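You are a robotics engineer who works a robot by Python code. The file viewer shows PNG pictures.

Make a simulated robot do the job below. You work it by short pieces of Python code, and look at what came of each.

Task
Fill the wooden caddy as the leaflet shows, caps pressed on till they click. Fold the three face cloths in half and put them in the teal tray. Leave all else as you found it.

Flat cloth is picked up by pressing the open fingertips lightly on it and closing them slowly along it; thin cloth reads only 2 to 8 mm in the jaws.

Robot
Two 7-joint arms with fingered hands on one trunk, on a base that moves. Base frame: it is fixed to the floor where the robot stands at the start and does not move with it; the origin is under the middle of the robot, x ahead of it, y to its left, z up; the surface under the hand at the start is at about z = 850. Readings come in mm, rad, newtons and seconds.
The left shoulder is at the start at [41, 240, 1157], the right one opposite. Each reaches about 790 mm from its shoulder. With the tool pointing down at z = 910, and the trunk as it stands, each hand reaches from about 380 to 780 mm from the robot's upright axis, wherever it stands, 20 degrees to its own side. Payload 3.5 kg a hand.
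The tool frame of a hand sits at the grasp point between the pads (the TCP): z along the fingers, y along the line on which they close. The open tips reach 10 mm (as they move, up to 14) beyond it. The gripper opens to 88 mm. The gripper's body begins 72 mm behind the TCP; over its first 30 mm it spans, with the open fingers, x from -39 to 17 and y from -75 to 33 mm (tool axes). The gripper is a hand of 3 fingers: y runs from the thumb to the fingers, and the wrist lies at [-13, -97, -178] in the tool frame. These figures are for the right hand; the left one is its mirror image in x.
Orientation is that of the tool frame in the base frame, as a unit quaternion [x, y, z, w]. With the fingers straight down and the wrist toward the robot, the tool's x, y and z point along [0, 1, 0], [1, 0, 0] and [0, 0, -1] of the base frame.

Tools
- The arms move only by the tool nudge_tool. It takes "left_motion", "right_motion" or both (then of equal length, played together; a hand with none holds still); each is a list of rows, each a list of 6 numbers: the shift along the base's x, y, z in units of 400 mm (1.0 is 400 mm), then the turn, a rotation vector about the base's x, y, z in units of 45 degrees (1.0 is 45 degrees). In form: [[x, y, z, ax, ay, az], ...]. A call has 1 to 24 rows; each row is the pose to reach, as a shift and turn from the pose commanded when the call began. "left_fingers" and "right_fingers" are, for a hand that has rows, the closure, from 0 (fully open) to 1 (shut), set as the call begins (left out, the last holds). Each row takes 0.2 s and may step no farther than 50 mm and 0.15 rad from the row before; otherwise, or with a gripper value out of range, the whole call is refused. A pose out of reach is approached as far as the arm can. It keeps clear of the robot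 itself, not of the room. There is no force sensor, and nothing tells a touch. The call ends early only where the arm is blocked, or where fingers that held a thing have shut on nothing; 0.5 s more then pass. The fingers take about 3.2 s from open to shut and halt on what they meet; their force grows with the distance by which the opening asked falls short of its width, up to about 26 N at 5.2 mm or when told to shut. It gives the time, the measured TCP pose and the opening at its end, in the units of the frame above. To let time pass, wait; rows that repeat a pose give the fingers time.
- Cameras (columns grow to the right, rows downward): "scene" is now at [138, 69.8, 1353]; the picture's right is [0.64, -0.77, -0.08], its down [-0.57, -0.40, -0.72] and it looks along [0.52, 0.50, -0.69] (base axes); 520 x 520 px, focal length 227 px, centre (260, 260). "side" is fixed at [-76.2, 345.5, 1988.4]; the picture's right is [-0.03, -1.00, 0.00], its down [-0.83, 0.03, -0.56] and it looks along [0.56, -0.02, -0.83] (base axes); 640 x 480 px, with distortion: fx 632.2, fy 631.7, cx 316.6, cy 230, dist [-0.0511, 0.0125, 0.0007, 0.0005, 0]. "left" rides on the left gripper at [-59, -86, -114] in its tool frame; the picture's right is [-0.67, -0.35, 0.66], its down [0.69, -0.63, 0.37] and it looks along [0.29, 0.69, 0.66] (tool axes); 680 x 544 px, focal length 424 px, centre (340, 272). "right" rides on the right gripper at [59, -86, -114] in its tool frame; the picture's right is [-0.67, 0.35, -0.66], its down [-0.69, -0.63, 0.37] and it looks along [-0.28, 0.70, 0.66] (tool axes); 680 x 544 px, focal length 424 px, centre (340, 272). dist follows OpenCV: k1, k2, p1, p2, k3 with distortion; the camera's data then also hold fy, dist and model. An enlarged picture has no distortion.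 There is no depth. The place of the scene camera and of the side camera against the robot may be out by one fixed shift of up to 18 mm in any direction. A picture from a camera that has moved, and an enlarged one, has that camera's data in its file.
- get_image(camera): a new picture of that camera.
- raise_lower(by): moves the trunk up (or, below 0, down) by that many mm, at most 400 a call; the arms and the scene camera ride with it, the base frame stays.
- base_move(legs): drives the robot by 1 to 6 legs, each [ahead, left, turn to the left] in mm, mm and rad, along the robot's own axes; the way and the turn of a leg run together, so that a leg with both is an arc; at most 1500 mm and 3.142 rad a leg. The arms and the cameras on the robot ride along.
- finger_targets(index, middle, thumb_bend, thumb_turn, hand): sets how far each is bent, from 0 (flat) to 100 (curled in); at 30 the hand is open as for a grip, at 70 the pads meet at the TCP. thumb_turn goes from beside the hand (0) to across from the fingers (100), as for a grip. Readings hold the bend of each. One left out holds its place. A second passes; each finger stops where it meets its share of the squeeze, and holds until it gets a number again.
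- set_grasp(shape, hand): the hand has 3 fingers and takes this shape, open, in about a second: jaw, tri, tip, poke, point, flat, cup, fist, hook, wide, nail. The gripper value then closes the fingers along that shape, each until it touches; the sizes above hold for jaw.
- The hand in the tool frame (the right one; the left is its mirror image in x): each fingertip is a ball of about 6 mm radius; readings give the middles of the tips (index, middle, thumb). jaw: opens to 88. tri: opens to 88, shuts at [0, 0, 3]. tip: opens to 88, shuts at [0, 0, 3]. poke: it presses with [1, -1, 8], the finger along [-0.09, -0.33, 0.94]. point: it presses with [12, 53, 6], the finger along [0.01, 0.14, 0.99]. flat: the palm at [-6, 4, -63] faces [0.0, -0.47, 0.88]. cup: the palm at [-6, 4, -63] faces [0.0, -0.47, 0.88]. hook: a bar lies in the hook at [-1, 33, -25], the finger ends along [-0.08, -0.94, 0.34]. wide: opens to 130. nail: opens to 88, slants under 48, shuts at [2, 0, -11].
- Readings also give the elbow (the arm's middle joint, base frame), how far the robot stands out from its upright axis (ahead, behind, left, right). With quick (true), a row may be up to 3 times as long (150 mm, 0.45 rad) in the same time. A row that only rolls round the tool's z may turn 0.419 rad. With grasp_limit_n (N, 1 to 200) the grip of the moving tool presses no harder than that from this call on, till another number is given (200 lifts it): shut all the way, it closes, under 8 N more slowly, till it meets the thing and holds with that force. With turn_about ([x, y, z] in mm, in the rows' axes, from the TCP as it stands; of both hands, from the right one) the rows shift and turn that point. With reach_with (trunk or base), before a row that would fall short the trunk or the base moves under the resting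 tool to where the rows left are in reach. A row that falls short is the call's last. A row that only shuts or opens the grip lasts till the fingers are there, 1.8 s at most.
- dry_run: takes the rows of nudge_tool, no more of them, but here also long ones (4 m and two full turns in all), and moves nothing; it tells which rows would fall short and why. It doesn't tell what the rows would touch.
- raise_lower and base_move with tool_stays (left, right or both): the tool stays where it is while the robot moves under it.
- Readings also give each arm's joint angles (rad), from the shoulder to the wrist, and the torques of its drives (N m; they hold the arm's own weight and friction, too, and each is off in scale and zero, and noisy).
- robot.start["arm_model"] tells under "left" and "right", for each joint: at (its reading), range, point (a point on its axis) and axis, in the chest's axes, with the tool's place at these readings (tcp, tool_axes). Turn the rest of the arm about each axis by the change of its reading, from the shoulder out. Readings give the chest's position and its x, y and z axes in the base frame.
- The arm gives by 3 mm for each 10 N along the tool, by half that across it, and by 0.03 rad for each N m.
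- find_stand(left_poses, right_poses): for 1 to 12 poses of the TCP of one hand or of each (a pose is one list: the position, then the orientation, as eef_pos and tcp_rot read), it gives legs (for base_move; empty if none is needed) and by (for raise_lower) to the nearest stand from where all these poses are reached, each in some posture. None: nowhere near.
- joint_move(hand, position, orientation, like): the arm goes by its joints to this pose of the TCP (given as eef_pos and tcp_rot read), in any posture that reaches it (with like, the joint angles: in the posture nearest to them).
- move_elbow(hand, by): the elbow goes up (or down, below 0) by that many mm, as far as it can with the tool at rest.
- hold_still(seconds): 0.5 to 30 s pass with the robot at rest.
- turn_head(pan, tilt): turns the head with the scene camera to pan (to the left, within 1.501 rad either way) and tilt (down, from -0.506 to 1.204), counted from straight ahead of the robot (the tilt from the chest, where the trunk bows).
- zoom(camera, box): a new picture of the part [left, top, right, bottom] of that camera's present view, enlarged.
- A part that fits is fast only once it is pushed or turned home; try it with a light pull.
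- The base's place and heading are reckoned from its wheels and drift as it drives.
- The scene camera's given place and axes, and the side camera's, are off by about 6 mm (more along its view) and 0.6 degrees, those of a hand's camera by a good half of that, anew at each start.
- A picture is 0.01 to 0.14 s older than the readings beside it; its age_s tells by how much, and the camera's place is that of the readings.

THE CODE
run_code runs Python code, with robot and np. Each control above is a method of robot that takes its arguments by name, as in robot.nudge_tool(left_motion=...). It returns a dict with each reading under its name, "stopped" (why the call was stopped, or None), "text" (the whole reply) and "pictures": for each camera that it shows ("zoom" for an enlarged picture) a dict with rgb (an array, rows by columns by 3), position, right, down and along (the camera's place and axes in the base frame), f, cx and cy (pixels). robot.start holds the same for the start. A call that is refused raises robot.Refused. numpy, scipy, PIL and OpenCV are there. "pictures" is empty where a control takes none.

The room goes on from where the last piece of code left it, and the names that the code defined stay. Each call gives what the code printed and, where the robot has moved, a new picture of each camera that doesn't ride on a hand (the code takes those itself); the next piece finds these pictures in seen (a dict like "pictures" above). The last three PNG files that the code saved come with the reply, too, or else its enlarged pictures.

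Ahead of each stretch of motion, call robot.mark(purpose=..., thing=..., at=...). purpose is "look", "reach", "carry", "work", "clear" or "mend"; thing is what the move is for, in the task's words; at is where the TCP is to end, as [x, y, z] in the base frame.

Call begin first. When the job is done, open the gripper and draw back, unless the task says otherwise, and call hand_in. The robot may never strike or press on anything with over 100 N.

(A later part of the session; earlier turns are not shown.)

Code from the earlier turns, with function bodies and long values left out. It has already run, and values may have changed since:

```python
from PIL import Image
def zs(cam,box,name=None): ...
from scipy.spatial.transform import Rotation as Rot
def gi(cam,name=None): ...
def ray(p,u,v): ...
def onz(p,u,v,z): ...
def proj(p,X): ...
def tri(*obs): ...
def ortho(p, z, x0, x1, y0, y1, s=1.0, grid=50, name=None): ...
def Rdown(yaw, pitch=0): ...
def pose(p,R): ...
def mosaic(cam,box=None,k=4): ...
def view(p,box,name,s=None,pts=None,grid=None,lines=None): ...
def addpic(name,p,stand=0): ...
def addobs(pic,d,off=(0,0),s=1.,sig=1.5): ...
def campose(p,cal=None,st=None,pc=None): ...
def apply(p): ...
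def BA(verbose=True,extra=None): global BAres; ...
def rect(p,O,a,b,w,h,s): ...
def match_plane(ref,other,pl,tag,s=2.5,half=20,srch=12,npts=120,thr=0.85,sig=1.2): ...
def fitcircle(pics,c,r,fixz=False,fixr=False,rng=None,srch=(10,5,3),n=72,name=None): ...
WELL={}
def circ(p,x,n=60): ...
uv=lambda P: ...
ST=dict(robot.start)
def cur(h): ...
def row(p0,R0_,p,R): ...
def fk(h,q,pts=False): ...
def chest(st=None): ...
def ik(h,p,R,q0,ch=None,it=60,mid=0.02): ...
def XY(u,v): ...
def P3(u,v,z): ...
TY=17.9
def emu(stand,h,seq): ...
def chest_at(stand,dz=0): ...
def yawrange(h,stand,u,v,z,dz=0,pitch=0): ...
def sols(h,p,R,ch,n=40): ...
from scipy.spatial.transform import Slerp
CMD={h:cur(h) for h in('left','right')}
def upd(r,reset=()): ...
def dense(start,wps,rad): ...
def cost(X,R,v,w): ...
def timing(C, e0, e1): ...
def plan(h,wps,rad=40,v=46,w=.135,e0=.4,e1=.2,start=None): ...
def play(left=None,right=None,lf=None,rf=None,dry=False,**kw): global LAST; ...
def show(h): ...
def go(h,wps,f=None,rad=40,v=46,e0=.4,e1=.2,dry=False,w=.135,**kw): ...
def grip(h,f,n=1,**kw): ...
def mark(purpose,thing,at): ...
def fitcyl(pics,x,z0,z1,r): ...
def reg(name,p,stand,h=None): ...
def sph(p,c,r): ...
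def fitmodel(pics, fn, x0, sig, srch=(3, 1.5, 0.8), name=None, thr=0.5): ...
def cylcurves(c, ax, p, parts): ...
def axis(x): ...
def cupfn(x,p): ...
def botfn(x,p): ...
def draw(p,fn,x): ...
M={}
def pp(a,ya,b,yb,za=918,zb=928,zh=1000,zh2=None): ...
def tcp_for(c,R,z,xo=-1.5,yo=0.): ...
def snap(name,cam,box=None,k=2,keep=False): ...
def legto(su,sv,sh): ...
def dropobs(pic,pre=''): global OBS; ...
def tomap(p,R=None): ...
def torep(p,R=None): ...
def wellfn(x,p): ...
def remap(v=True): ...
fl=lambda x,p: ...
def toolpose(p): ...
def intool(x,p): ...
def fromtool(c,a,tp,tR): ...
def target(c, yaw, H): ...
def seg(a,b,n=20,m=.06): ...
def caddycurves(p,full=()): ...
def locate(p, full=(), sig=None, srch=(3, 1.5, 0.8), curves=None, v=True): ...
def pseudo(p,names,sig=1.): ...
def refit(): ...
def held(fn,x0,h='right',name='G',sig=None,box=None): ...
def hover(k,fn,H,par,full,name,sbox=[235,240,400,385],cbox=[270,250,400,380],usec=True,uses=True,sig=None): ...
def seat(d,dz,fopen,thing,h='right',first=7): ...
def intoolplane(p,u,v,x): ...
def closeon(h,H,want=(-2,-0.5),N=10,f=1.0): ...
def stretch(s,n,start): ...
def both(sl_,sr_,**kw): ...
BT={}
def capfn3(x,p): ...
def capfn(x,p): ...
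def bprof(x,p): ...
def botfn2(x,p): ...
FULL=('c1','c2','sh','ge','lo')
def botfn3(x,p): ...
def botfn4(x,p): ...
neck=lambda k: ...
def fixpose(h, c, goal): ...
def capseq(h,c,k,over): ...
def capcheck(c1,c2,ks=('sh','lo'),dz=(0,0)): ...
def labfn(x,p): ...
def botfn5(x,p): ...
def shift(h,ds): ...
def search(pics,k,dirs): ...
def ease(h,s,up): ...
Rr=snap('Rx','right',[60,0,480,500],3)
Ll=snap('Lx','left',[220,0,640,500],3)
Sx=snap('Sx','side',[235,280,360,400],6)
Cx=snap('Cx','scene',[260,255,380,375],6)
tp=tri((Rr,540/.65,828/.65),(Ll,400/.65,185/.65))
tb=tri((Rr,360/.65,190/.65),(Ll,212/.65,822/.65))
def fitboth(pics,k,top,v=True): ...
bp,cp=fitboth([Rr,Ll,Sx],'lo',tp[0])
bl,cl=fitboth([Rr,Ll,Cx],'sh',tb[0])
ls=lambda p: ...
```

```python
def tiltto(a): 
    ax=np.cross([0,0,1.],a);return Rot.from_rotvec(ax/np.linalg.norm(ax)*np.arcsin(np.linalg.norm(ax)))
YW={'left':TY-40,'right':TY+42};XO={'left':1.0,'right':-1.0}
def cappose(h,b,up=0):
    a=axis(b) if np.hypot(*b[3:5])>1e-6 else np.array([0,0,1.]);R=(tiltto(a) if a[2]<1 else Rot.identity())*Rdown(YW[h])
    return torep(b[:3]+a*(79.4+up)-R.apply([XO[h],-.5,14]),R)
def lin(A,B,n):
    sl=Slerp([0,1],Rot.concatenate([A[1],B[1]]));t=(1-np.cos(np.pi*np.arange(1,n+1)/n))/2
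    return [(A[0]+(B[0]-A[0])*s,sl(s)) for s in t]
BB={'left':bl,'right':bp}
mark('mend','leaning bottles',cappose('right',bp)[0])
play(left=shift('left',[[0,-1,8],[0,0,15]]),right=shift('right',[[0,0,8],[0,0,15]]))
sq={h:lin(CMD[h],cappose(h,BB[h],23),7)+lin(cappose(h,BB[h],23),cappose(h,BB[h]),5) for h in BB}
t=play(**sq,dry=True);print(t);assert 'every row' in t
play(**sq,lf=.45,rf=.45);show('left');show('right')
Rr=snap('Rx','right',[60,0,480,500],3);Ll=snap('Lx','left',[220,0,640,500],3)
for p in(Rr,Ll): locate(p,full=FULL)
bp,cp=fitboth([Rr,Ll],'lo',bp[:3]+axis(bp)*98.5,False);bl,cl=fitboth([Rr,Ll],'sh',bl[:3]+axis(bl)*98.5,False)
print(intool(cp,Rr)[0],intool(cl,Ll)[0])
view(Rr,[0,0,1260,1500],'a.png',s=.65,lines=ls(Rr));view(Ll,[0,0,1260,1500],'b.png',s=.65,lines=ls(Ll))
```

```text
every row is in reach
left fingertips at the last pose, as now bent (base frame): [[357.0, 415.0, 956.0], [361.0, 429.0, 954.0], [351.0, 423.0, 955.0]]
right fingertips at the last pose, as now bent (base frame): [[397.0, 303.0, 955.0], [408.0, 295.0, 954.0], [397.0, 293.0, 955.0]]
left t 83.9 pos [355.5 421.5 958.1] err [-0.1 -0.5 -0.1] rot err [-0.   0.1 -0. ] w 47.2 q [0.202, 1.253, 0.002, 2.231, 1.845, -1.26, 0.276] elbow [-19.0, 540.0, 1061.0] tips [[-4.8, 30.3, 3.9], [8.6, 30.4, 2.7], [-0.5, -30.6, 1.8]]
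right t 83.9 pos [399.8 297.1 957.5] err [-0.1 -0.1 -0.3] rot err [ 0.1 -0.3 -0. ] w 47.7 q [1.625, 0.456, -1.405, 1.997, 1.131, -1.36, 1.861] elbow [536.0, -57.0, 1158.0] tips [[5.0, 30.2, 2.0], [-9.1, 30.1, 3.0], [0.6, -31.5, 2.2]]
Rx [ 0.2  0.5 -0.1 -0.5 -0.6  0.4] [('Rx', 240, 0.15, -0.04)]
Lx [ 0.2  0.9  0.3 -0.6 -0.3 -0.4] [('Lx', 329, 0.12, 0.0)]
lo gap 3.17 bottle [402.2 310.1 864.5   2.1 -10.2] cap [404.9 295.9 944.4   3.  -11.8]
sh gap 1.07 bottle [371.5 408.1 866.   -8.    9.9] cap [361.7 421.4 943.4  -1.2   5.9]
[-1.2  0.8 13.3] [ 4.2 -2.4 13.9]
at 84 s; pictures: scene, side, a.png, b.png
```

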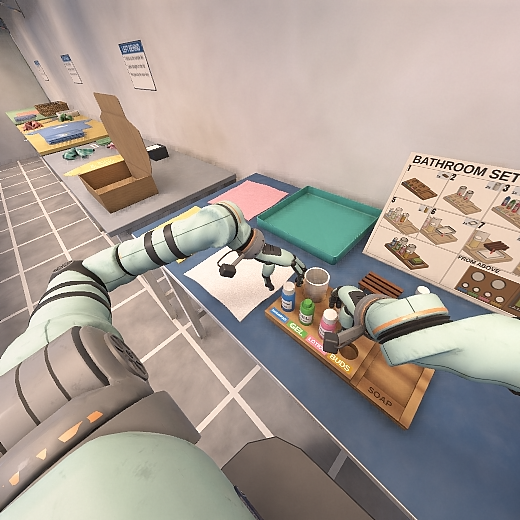

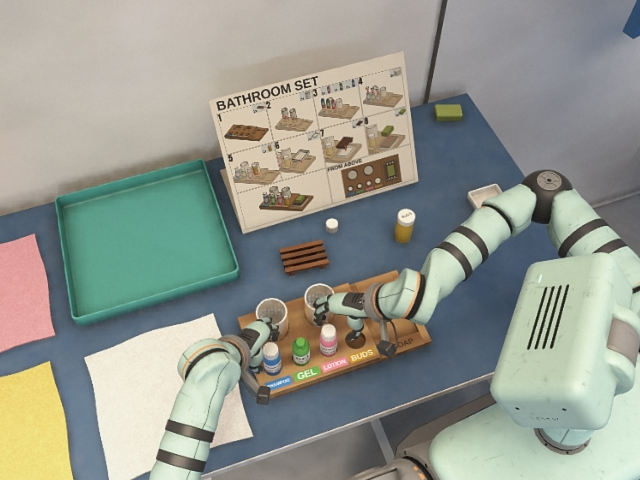

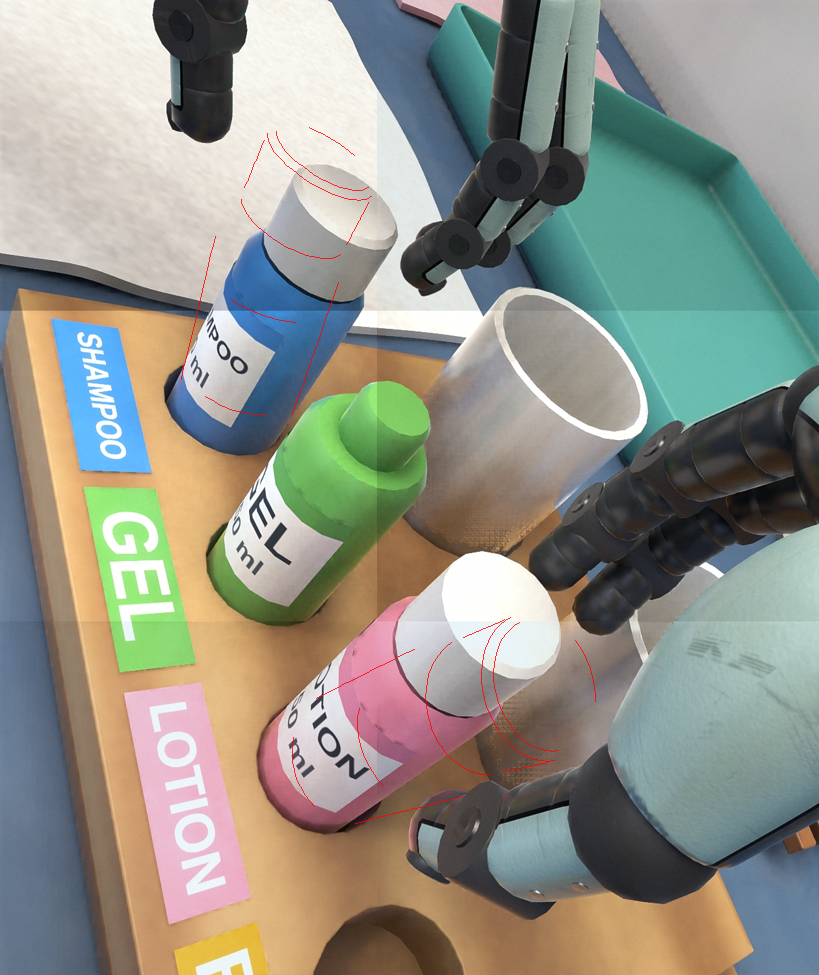

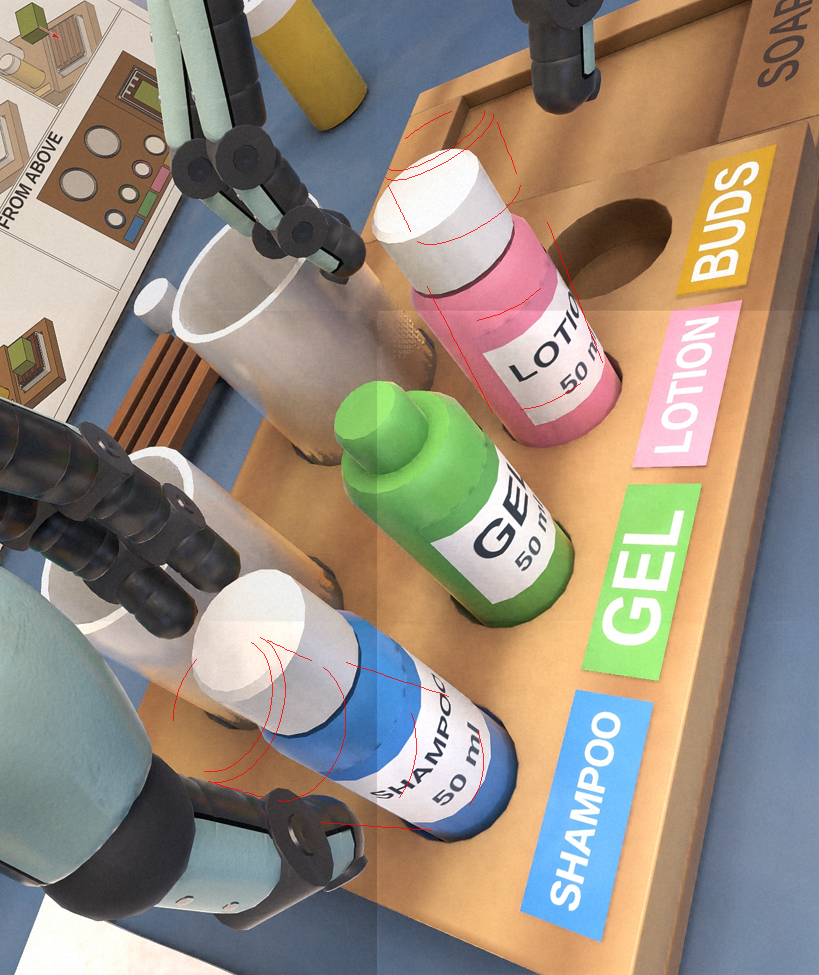

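```python
bp,cp=fitboth([Rr,Ll],'lo',np.r_[WELL['lo'][:2],961.8],True);bl,cl=fitboth([Rr,Ll],'sh',np.r_[WELL['sh'][:2],961.8],True)
assert max(abs(np.r_[bp[3:],bl[3:]]))<2.5
BT['lo'],BT['sh']=bp,bl
up=lambda b,c:np.r_[c[:2],863.5,0,0]
sq={'left':lin(CMD['left'],cappose('left',up(bl,cl)),4),'right':lin(CMD['right'],cappose('right',up(bp,cp)),4)}
mark('work','caps',sq['right'][-1][0])
play(**sq)
Rr=snap('Rx','right',[60,0,480,500],3);Ll=snap('Lx','left',[220,0,640,500],3)
for p in(Rr,Ll): locate(p,full=FULL,v=False)
bp,cp=fitboth([Rr,Ll],'lo',np.r_[cp[:2],961.8],False);bl,cl=fitboth([Rr,Ll],'sh',np.r_[cl[:2],961.8],False)
HR=intool(cp,Rr);HL=intool(cl,Ll);print(HR[0],HL[0])
view(Rr,[0,0,1260,1500],'a.png',s=.65,lines=ls(Rr))
```

```text
cap [400.1 306.7 942.9   0.1   0.1] [('Rx', 108, 0.06, 0.01), ('Lx', 122, 0.04, -0.0)]
lo [399.7 307.1 863.3   0.5  -0.1] [('Rx', 56, 0.11, 0.05), ('Lx', 56, 0.14, -0.09)]
lo gap 1.49 bottle [399.7 307.1 863.3   0.5  -0.1] cap [400.1 306.7 942.9   0.1   0.1]
cap [368.1 410.7 942.9   0.    0.2] [('Rx', 123, 0.04, 0.0), ('Lx', 122, 0.07, 0.01)]
sh [367.5 410.6 863.4   0.5   0.4] [('Rx', 51, 0.13, 0.04), ('Lx', 56, 0.13, -0.01)]
sh gap 1.41 bottle [367.5 410.6 863.4   0.5   0.4] cap [368.1 410.7 942.9   0.    0.2]
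lo gap 1.30 bottle [399.6 307.1 863.4   0.6  -0.1] cap [400.3 306.7 942.8   0.2   0. ]
sh gap 1.23 bottle [367.4 410.8 863.5   0.5   0.2] cap [368.2 410.8 942.8   0.    0.3]
[-0.8  0.5 14. ] [ 2.1 -1.5 13.7]
at 85 s; pictures: scene, side, a.png
```

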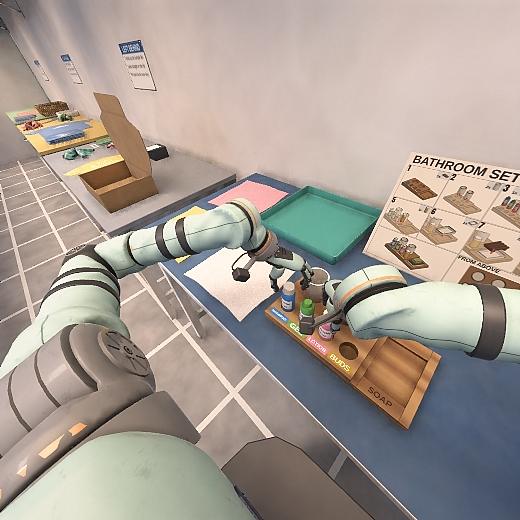

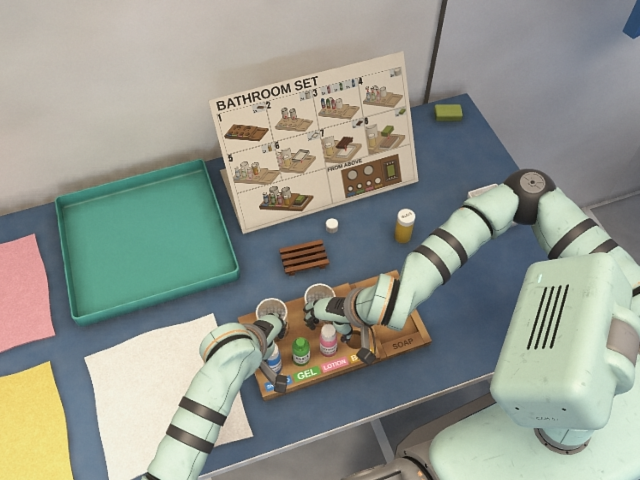

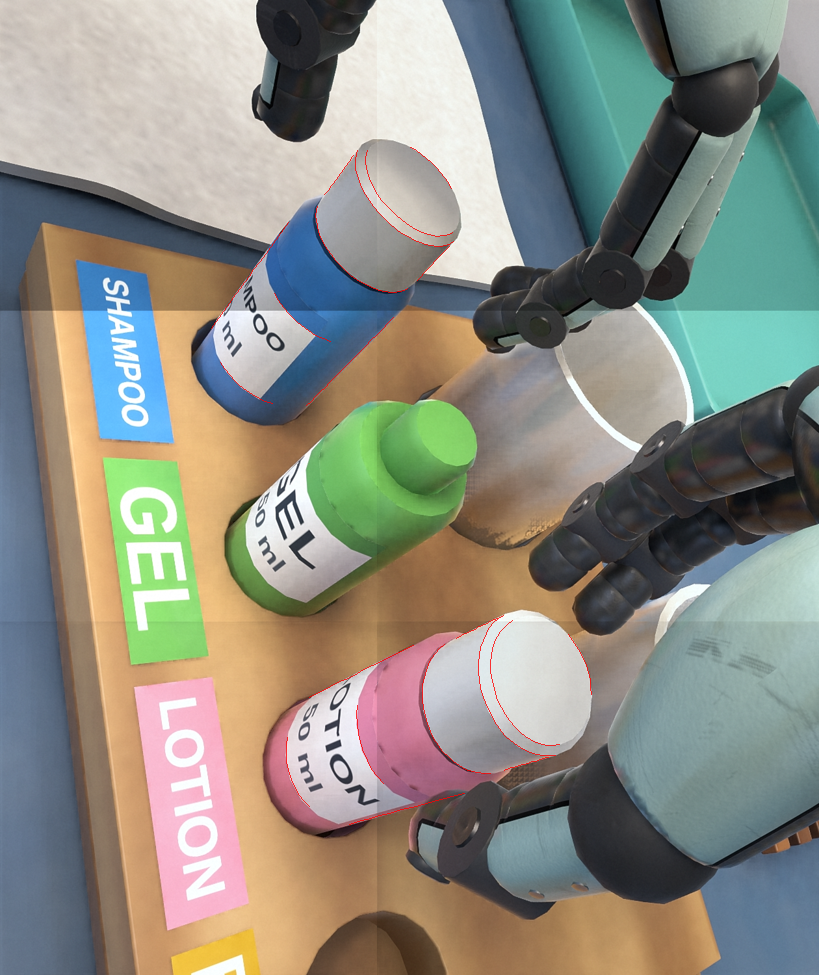

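```python
pl,Rl=CMD['left'];pr,Rr_=CMD['right']
play(left=[(pl+Rl.apply([1.0,-1.0,0]),Rl)],right=[(pr+Rr_.apply([0,.6,0]),Rr_)],lf=1,rf=1,grasp_limit_n=8);show('left');show('right')
if max(ST['left_gripper_width'],ST['right_gripper_width'])>27:
    play(left=[CMD['left']],right=[CMD['right']],lf=1,rf=1,grasp_limit_n=8);show('left');show('right')
ds=[[0,0,2],[0,0,4.5],[0,0,6]]
play(left=shift('left',ds),right=shift('right',ds));show('left');show('right')
cl,cr=capcheck(cl+[0,0,6,0,0],cp+[0,0,6,0,0],dz=(3,3))
```

```text
left t 85.8 pos [361.6 412.8 956.7] err [-0.  -0.4 -0.2] rot err [-0.1 -0.1  0.1] w 33.8 q [0.37, 1.3, -0.164, 2.279, 1.749, -1.349, 0.454] elbow [8.0, 551.0, 1080.0] tips [[-4.9, 21.7, 2.5], [8.8, 22.3, 2.8], [-0.1, -23.5, 2.5]]
right t 85.8 pos [394.6 310.6 957.1] err [-0.5 -0.3  0.2] rot err [ 0.1 -0.1 -0. ] w 33.8 q [1.745, 0.339, -1.433, 1.854, 1.346, -1.454, 1.805] elbow [516.0, -17.0, 1184.0] tips [[4.7, 21.6, 3.6], [-8.7, 21.9, 3.4], [0.1, -22.7, 2.0]]
left t 86.6 pos [361.7 412.8 956.7] err [ 0.1 -0.4 -0.2] rot err [ 0.  -0.   0.1] w 20.3 q [0.372, 1.3, -0.164, 2.279, 1.749, -1.349, 0.454] elbow [8.0, 551.0, 1080.0] tips [[-4.9, 15.2, 3.3], [9.8, 14.3, 2.7], [-0.7, -18.9, 2.0]]
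right t 86.6 pos [394.7 310.6 957. ] err [-0.4 -0.3  0.1] rot err [ 0.1 -0.1 -0. ] w 20.6 q [1.745, 0.339, -1.433, 1.852, 1.346, -1.454, 1.805] elbow [516.0, -17.0, 1184.0] tips [[4.6, 14.6, 2.7], [-9.3, 15.5, 2.3], [-0.3, -18.2, 2.8]]
left t 87.7 pos [361.6 412.7 962.6] err [-0.  -0.5 -0.3] rot err [ 0.  -0.   0.1] w 20.6 q [0.377, 1.3, -0.15, 2.281, 1.768, -1.37, 0.463] elbow [10.0, 551.0, 1081.0] tips [[-4.9, 15.2, 3.3], [8.5, 13.7, 2.6], [-0.7, -18.9, 2.0]]
right t 87.7 pos [395.4 310.5 962.7] err [ 0.3 -0.4 -0.2] rot err [ 0.1 -0.1 -0. ] w 18.7 q [1.754, 0.346, -1.426, 1.855, 1.36, -1.457, 1.801] elbow [516.0, -18.0, 1188.0] tips [[4.6, 15.2, 4.2], [-9.9, 13.5, 3.4], [0.5, -17.9, 3.1]]
sh bottle [367.5 410.7 863.6   0.4   0.3] cap [368.1 411.2 949.7  -0.    1.5] gap to shoulder 8.0
lo bottle [399.7 307.1 863.5   0.9  -0.2] cap [401.6 306.7 949.6  -2.6   1.2] gap to shoulder 8.0
at 88 s; pictures: scene, side, a.png, b.png
```

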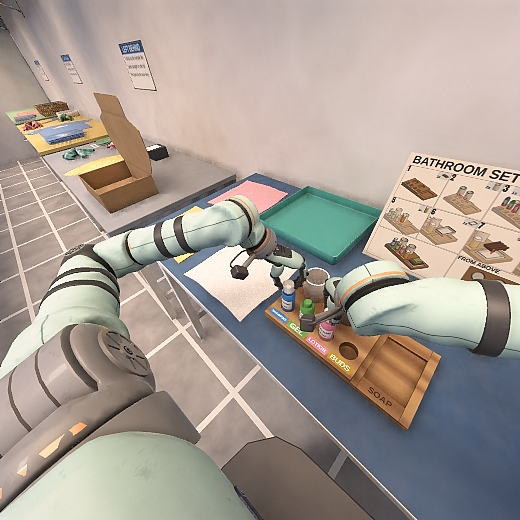

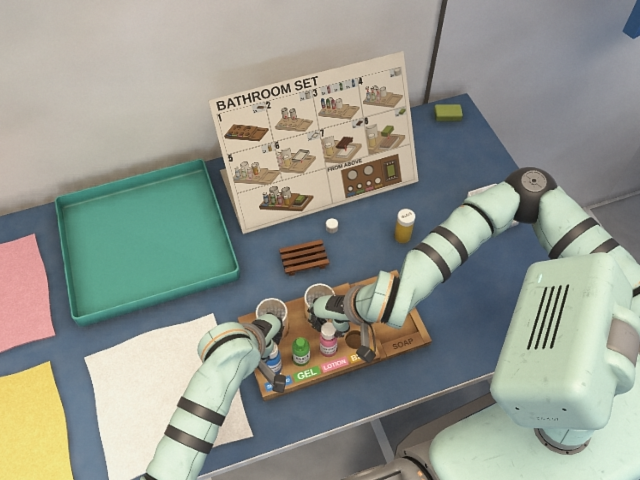

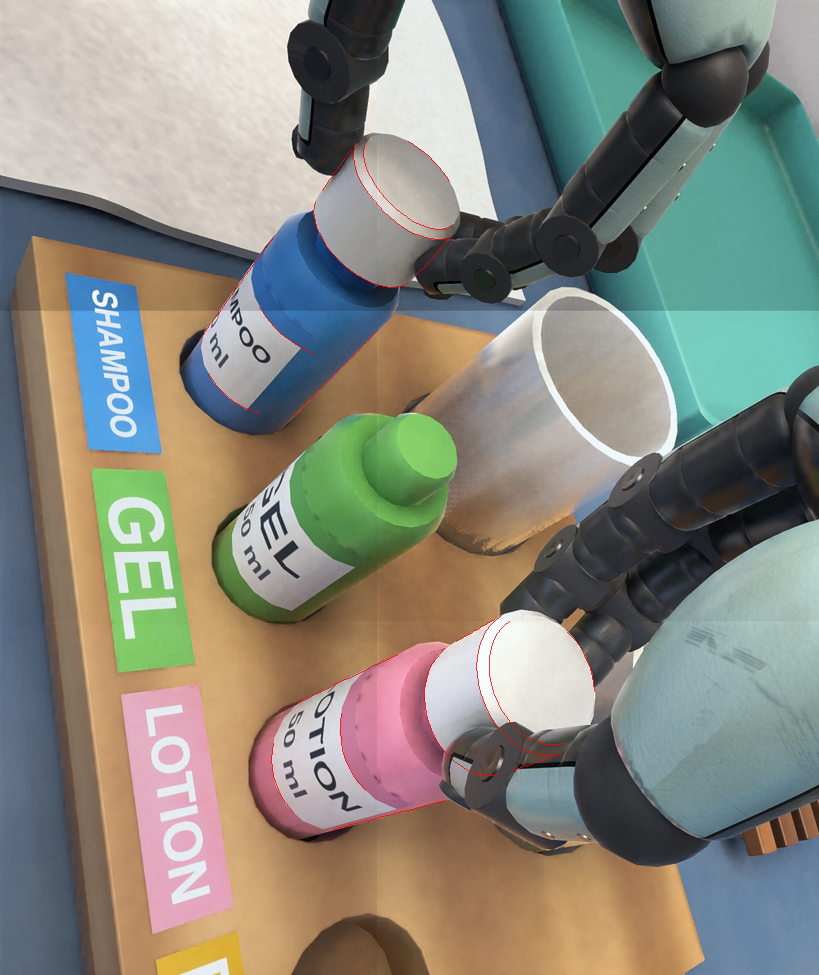

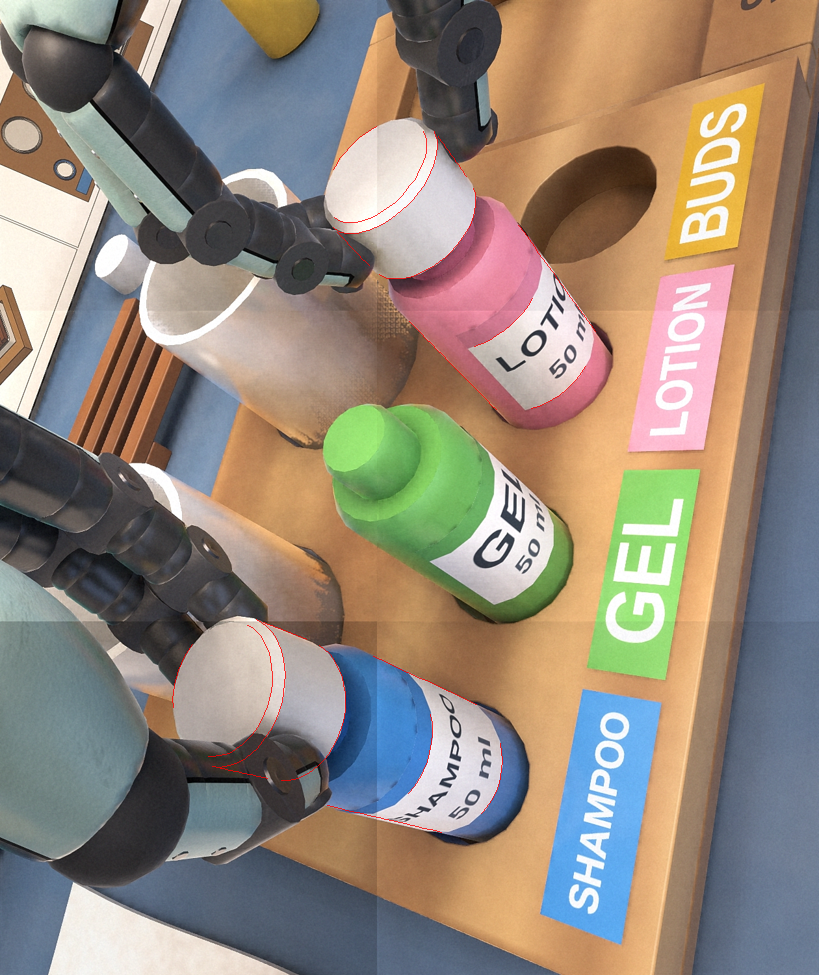

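```python
BT['lo']=np.array([399.7,307.1,863.5,.7,-.2]);BT['sh']=np.array([367.5,410.7,863.5,.4,.3])
sq={}
for h,c,k in(('left',cl,'sh'),('right',cr,'lo')):
    A=fixpose(h,c,neck(k)+[0,0,9.]);p,R=CMD[h]
    sq[h]=[(p+[0,0,5],R),(A[0]-[0,0,3],A[1]),A,(A[0]-[0,0,4],A[1]),(A[0]-[0,0,9],A[1]),(A[0]-[0,0,14],A[1]),(A[0]-[0,0,18],A[1]),(A[0]-[0,0,20.3],A[1])]
mark('work','caps',sq['right'][-1][0])
play(**sq);show('left');show('right')
if max(ST[h+'_eef_pos'][2]-CMD[h][0][2] for h in sq)<2.5:
    play(left=[CMD['left']],right=[CMD['right']],lf=.57,rf=.57)
    def over(h,k,z): R=Rdown(YW[h]);return torep(tcp_for(neck(k),R,z,1.5*XO[h],0),R)
    play(left=[(CMD['left'][0]+[0,0,9],CMD['left'][1]),over('left','sh',974),over('left','sh',978)],right=[(CMD['right'][0]+[0,0,9],CMD['right'][1]),over('right','lo',974),over('right','lo',978)])
    play(left=[CMD['left']],right=[CMD['right']],lf=1,rf=1,grasp_limit_n=20);show('left');show('right')
cl,cr=capcheck(np.r_[neck('sh')-[0,0,10.7],0,0],np.r_[neck('lo')-[0,0,10.7],0,0])
```

```text
left t 89.8 pos [361.7 412.1 955.5] err [ 0.  -0.8  0.1] rot err [0.1 0.2 0.1] w 20.6 q [0.387, 1.297, -0.183, 2.293, 1.721, -1.374, 0.48] elbow [11.0, 551.0, 1080.0] tips [[-4.9, 15.2, 3.3], [8.5, 13.7, 2.6], [-0.8, -19.3, 1.4]]
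right t 89.8 pos [394.6 310.4 956.1] err [-0.2 -0.3  0.5] rot err [-0.1 -0.1 -0. ] w 19.8 q [1.714, 0.358, -1.417, 1.857, 1.332, -1.414, 1.785] elbow [520.0, -24.0, 1177.0] tips [[6.3, 15.2, 2.5], [-9.9, 13.5, 3.4], [0.5, -17.1, 2.6]]
left t 94.3 pos [361.7 411.9 977.5] err [ 0.1 -0.2 -0.5] rot err [ 0.   0.2 -0. ] w 0.0 q [0.417, 1.34, -0.152, 2.285, 1.815, -1.372, 0.483] elbow [12.0, 555.0, 1095.0] tips [[-5.0, 1.6, 2.7], [9.4, 1.2, 3.3], [-0.5, -4.8, 1.6]]
right t 94.3 pos [394.4 310.3 978.1] err [-0.4  0.   0.1] rot err [ 0.1  0.2 -0. ] w 0.0 q [1.782, 0.358, -1.403, 1.861, 1.407, -1.466, 1.794] elbow [516.0, -19.0, 1198.0] tips [[6.2, 1.0, 3.5], [-8.9, 0.4, 2.4], [-1.1, -2.2, 2.8]]
sh bottle [367.4 410.7 863.6   0.4   0.3] cap [368.2 410.9 942.9  -0.1   0.3] gap to shoulder 1.2
lo bottle [399.6 307.2 863.4   0.6  -0.1] cap [400.3 307.4 943.    0.    0.1] gap to shoulder 1.5
at 94 s; pictures: scene, side, a.png, b.png
```

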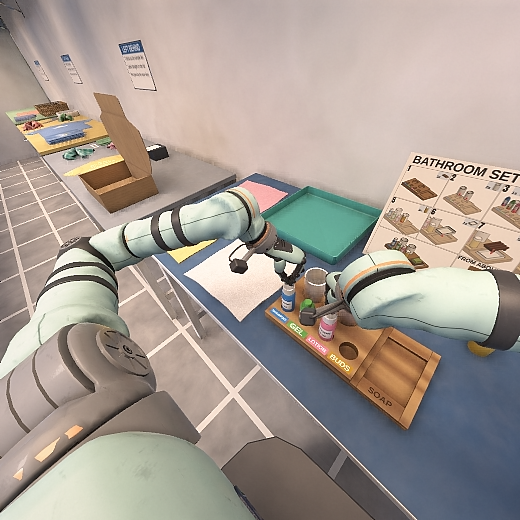

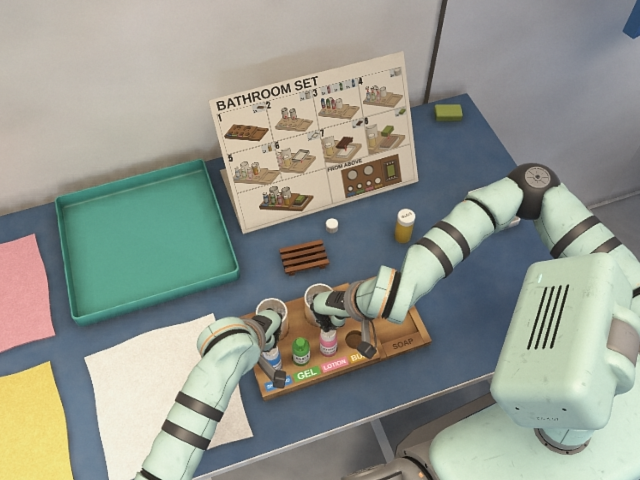

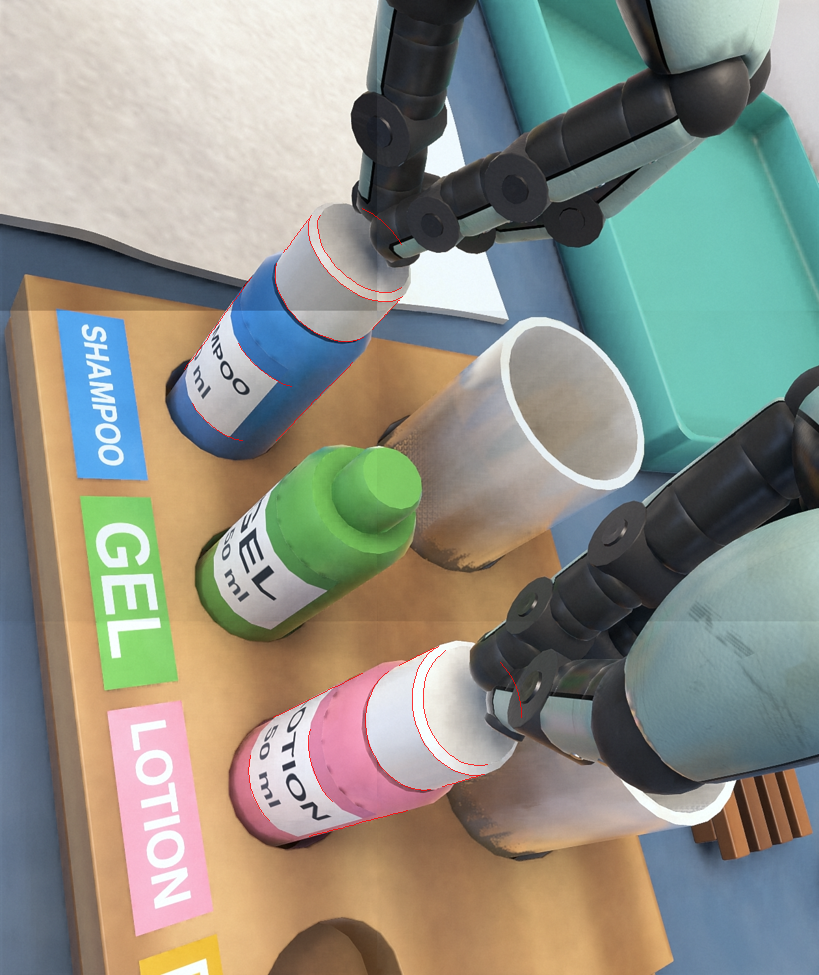

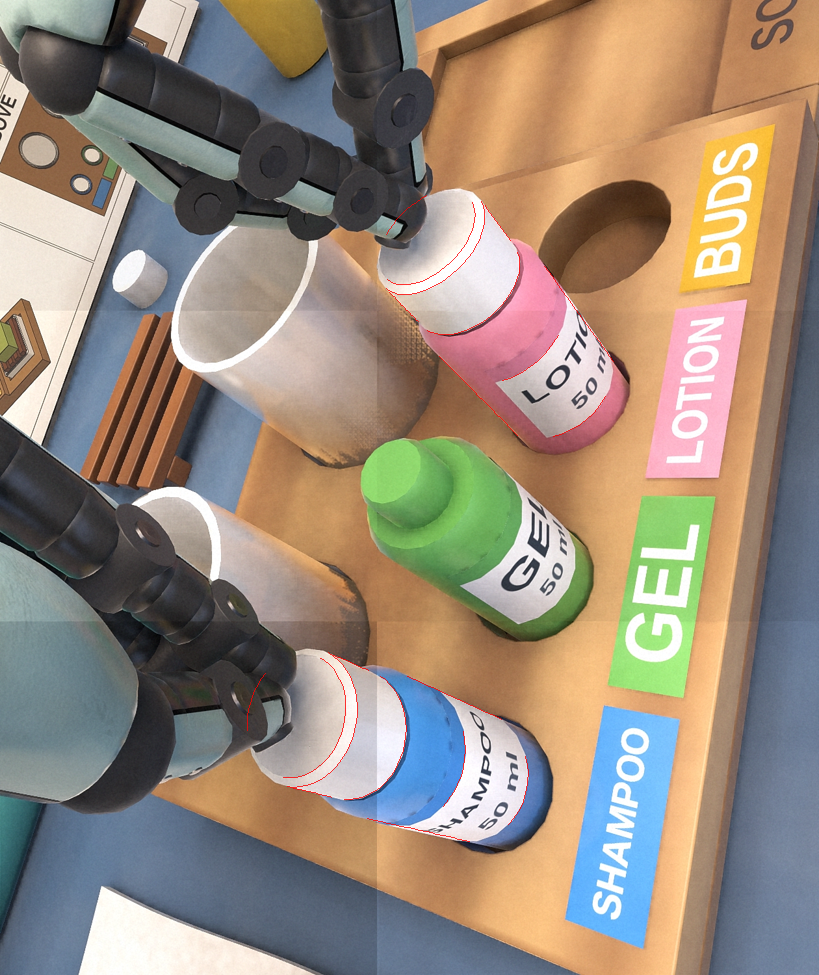

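```python
tq0={h:np.array(ST[h+'_joint torques']) for h in('left','right')}
def force(h):
    c,Rc=chest();P,_,J=fk(h,ST[h+'_joint angles']);A=np.array([Rc@np.cross(a,P-o)/1000 for o,a in J])
    return np.linalg.lstsq(A,-(np.array(ST[h+'_joint torques'])-tq0[h]),rcond=None)[0]
ds=[[0,0,-4],[0,0,-7.5],[0,0,-10.5],[0,0,-13.5],[0,0,-16],[0,0,-18]]
play(left=shift('left',ds),right=shift('right',ds));show('left');show('right');print(force('left'),force('right'))
cl,cr=capcheck(cl,cr)
```

```text
left t 96.0 pos [361.  409.9 967.4] err [-0.6 -2.2  7.4] rot err [ 0.3 -0.2  0.1] w 0.0 q [0.393, 1.299, -0.157, 2.274, 1.775, -1.379, 0.468] elbow [12.0, 551.0, 1081.0] tips [[-4.3, -2.1, 1.8], [8.4, 0.0, 2.6], [1.8, -0.2, 0.1]]
right t 96.0 pos [393.8 308.8 967.8] err [-1.  -1.5  7.8] rot err [0.3 0.1 0.1] w 0.0 q [1.754, 0.347, -1.417, 1.847, 1.368, -1.452, 1.787] elbow [516.0, -18.0, 1189.0] tips [[4.8, -2.2, 1.2], [-11.3, 0.4, 2.2], [-2.1, 1.4, 0.7]]
[-1.2  1.2 18.5] [-0.7  0.  16.5]
sh bottle [367.5 410.6 863.5   0.5   0.1] cap [368.2 410.6 941.6  -0.3  -0.2] gap to shoulder 0.1
lo bottle [399.7 307.7 863.4   0.6   0. ] cap [400.8 308.2 942.3   0.1  -3.1] gap to shoulder 0.7
at 96 s; pictures: scene, side, a.png, b.png
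```

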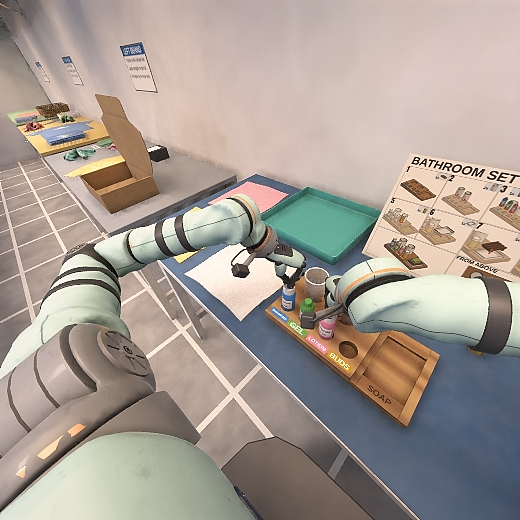

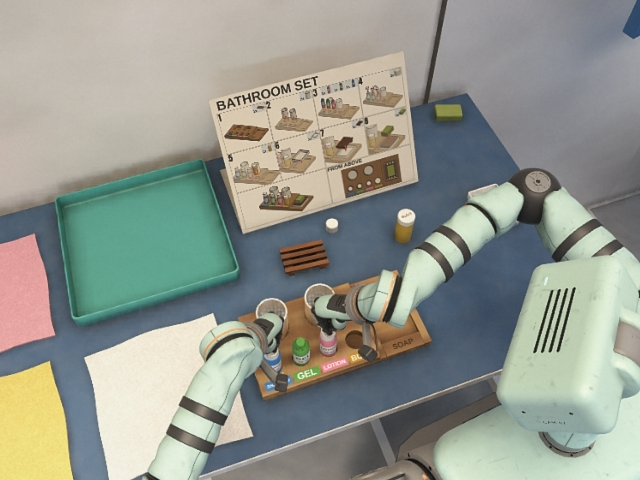

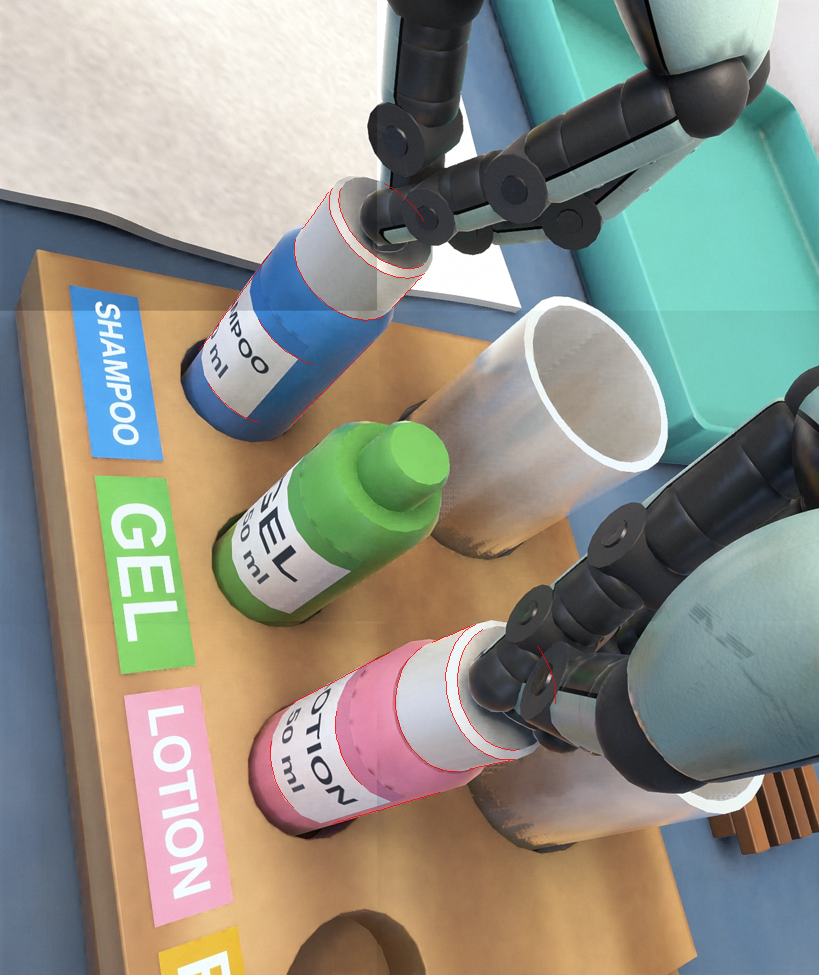

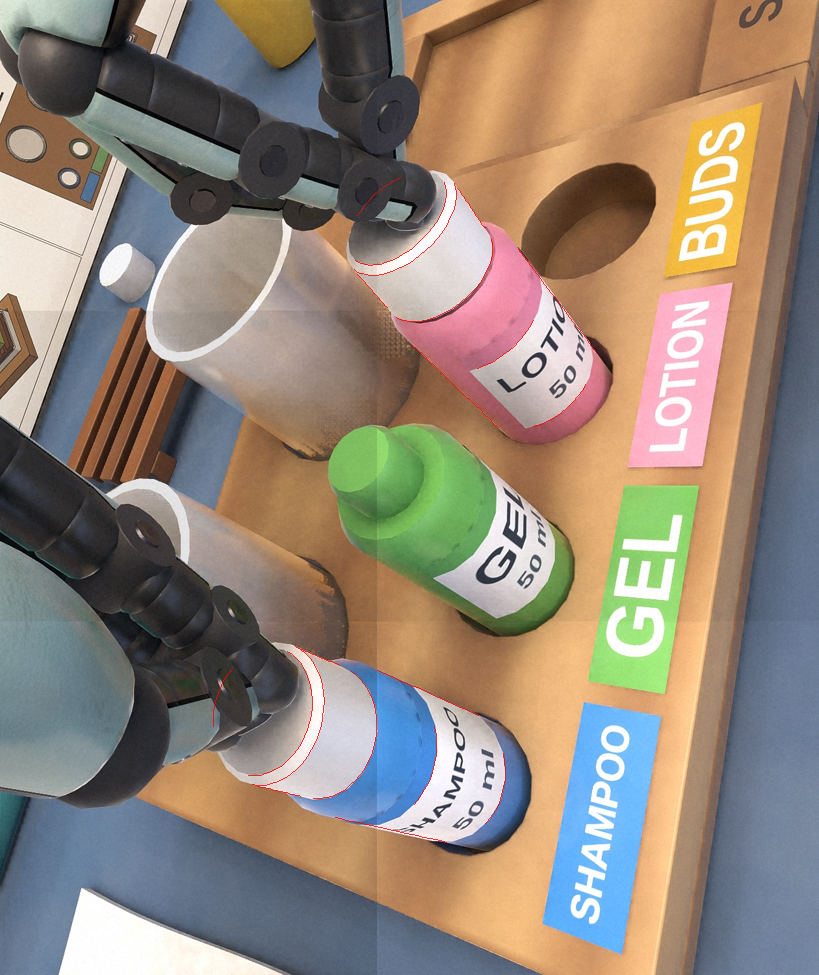

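```python
play(left=shift('left',[[0,0,5],[0,0,11],[0,0,16],[0,0,18]]),right=shift('right',[[0,1,-1.5],[0,1.8,-3],[0,2,-4.5],[0,2,-5]]));show('left');show('right');print(force('right'))
cl,cr=capcheck(cl,cr)
```

```text
left t 98.0 pos [361.7 411.7 977.7] err [ 0.1 -0.4 -0.3] rot err [0.2 0.1 0.1] w 0.0 q [0.417, 1.326, -0.152, 2.271, 1.817, -1.384, 0.475] elbow [14.0, 554.0, 1091.0] tips [[-5.6, 1.3, 2.3], [9.8, 1.9, 3.4], [1.7, -3.4, 0.2]]
right t 98.0 pos [394.7 311.1 967.5] err [-0.1 -1.2 12.5] rot err [ 0.3 -0.1  0.1] w 0.0 q [1.756, 0.342, -1.417, 1.84, 1.367, -1.452, 1.784] elbow [516.0, -17.0, 1188.0] tips [[5.5, -3.4, 1.5], [-9.2, 0.3, 2.1], [-2.1, 1.4, 0.7]]
[-0.5 -4.9 30.2]
sh bottle [367.5 410.5 863.6   0.5   0.3] cap [368.1 410.8 941.8  -0.2   0.3] gap to shoulder 0.1
lo bottle [400.1 307.6 863.6   0.8   1.4] cap [401.  309.6 941.8   0.1   1.4] gap to shoulder 0.1
at 98 s; pictures: scene, side, a.png, b.png
```

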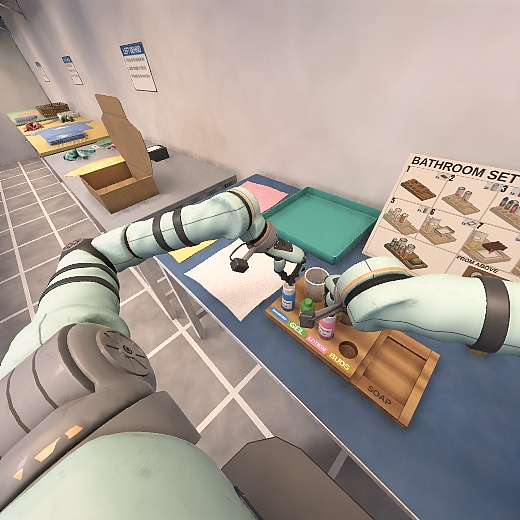

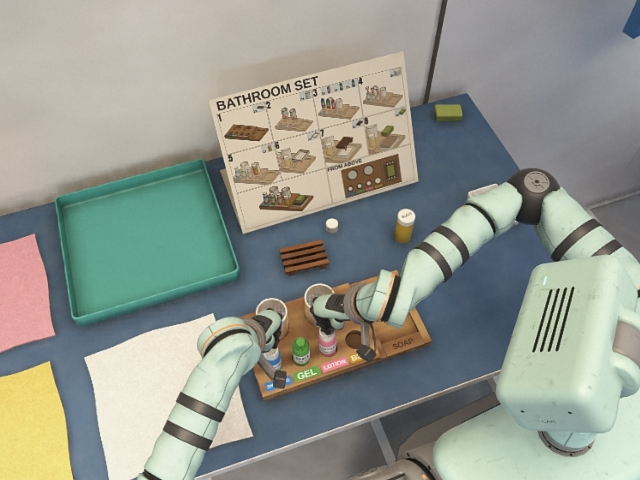

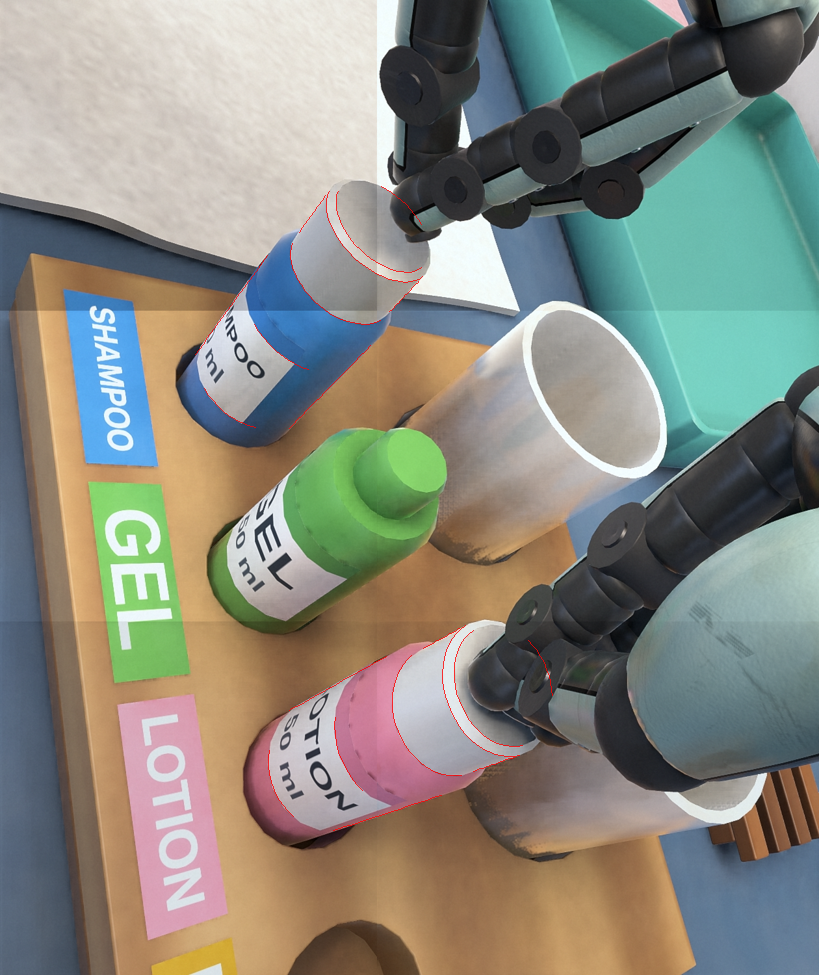

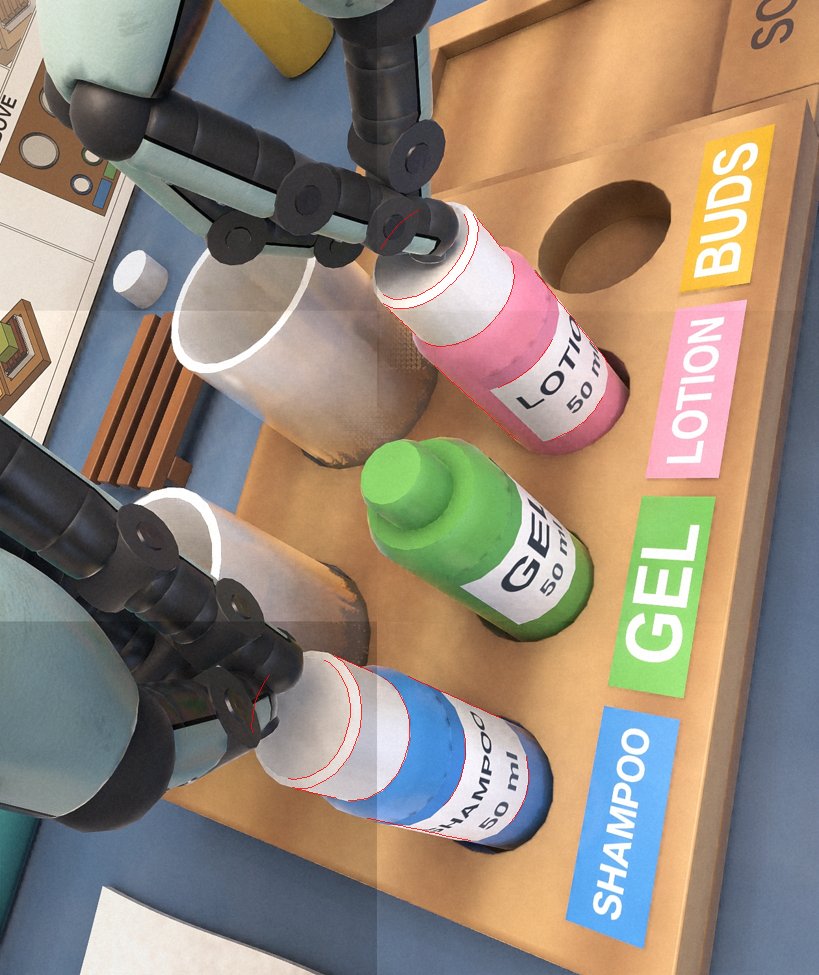

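```python
BT['lo']=np.array([400.1,307.6,863.5,.4,.2])
p,R0_=CMD['right'];R=Rdown(TY+30);g,R=torep(tcp_for(M['cap2'],R,866.3,-1.0,-0.5),R)
play(right=[(p+[0,-.5,7],R0_),(p+[0,-1.5,15],R0_),(p+[0,-2,25],R0_)]);p=CMD['right'][0]
wR=[(p+[0,0,14],R0_),(P3(660,95,990),Rdown(TY+34)),(g+[0,0,60],R),(g,R)]
sR=plan('right',wR,[10,50,40],v=32,e0=.3)
A=cappose('left',np.r_[cl[:2],863.5-1.1,0,0]);n=len(sR);sL=[CMD['left']]*(n-5)+lin(CMD['left'],A,5);print(n)
t=play(left=sL,right=sR,dry=True);print(t);assert 'every row' in t
mark('reach','last cap',g)
play(left=sL,right=sR,lf=.48,rf=.46);show('left');show('right')
xr,HR,p=held(capfn,M['cap2'][:5],sig=[3,3,.3,.01,.01]);view(p,[0,0,760,788],'a.png',s=1,lines=draw(p,capfn,xr))
xl,HL,p=held(capfn,cl,h='left',sig=[3,3,.3,.01,.01]);view(p,[0,0,760,788],'b.png',s=1,lines=draw(p,capfn,xl))
```

```text
15
every row is in reach
left fingertips at the last pose, as now bent (base frame): [[361.0, 406.0, 952.0], [367.0, 420.0, 952.0], [360.0, 414.0, 956.0]]
right fingertips at the last pose, as now bent (base frame): [[687.0, 294.0, 864.0], [700.0, 287.0, 864.0], [695.0, 292.0, 866.0]]
left t 103.2 pos [362.2 411.3 955.4] err [-0.  -0.7 -0.4] rot err [0.  0.2 0.1] w 45.8 q [0.374, 1.295, -0.168, 2.283, 1.745, -1.358, 0.461] elbow [10.0, 550.0, 1078.0] tips [[-5.3, 29.7, 4.0], [9.0, 29.3, 4.1], [0.4, -28.4, 1.5]]
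right t 103.2 pos [692.7 293.1 865.8] err [ 0.2  0.1 -0.5] rot err [-0.  -0.1  0.2] w 48.5 q [1.477, 0.367, -1.353, 0.93, 1.361, -0.93, 0.836] elbow [525.0, -49.0, 1106.0] tips [[4.6, 29.0, 2.7], [-9.4, 30.3, 3.9], [0.5, -31.1, 2.9]]
G [697.2 285.9 851.7  -0.    0. ] [('G', 119, 0.03, -0.01)]
in tool [-0.5 -0.7 14.1] [-0.1  0. ]
G [368.4 411.4 941.9  -0.2   0.3] [('G', 122, 0.04, -0.0)]
in tool [ 2.4 -0.7 13.5] [ 0.1 -0.4]
at 103 s; pictures: scene, side, a.png, b.png
```

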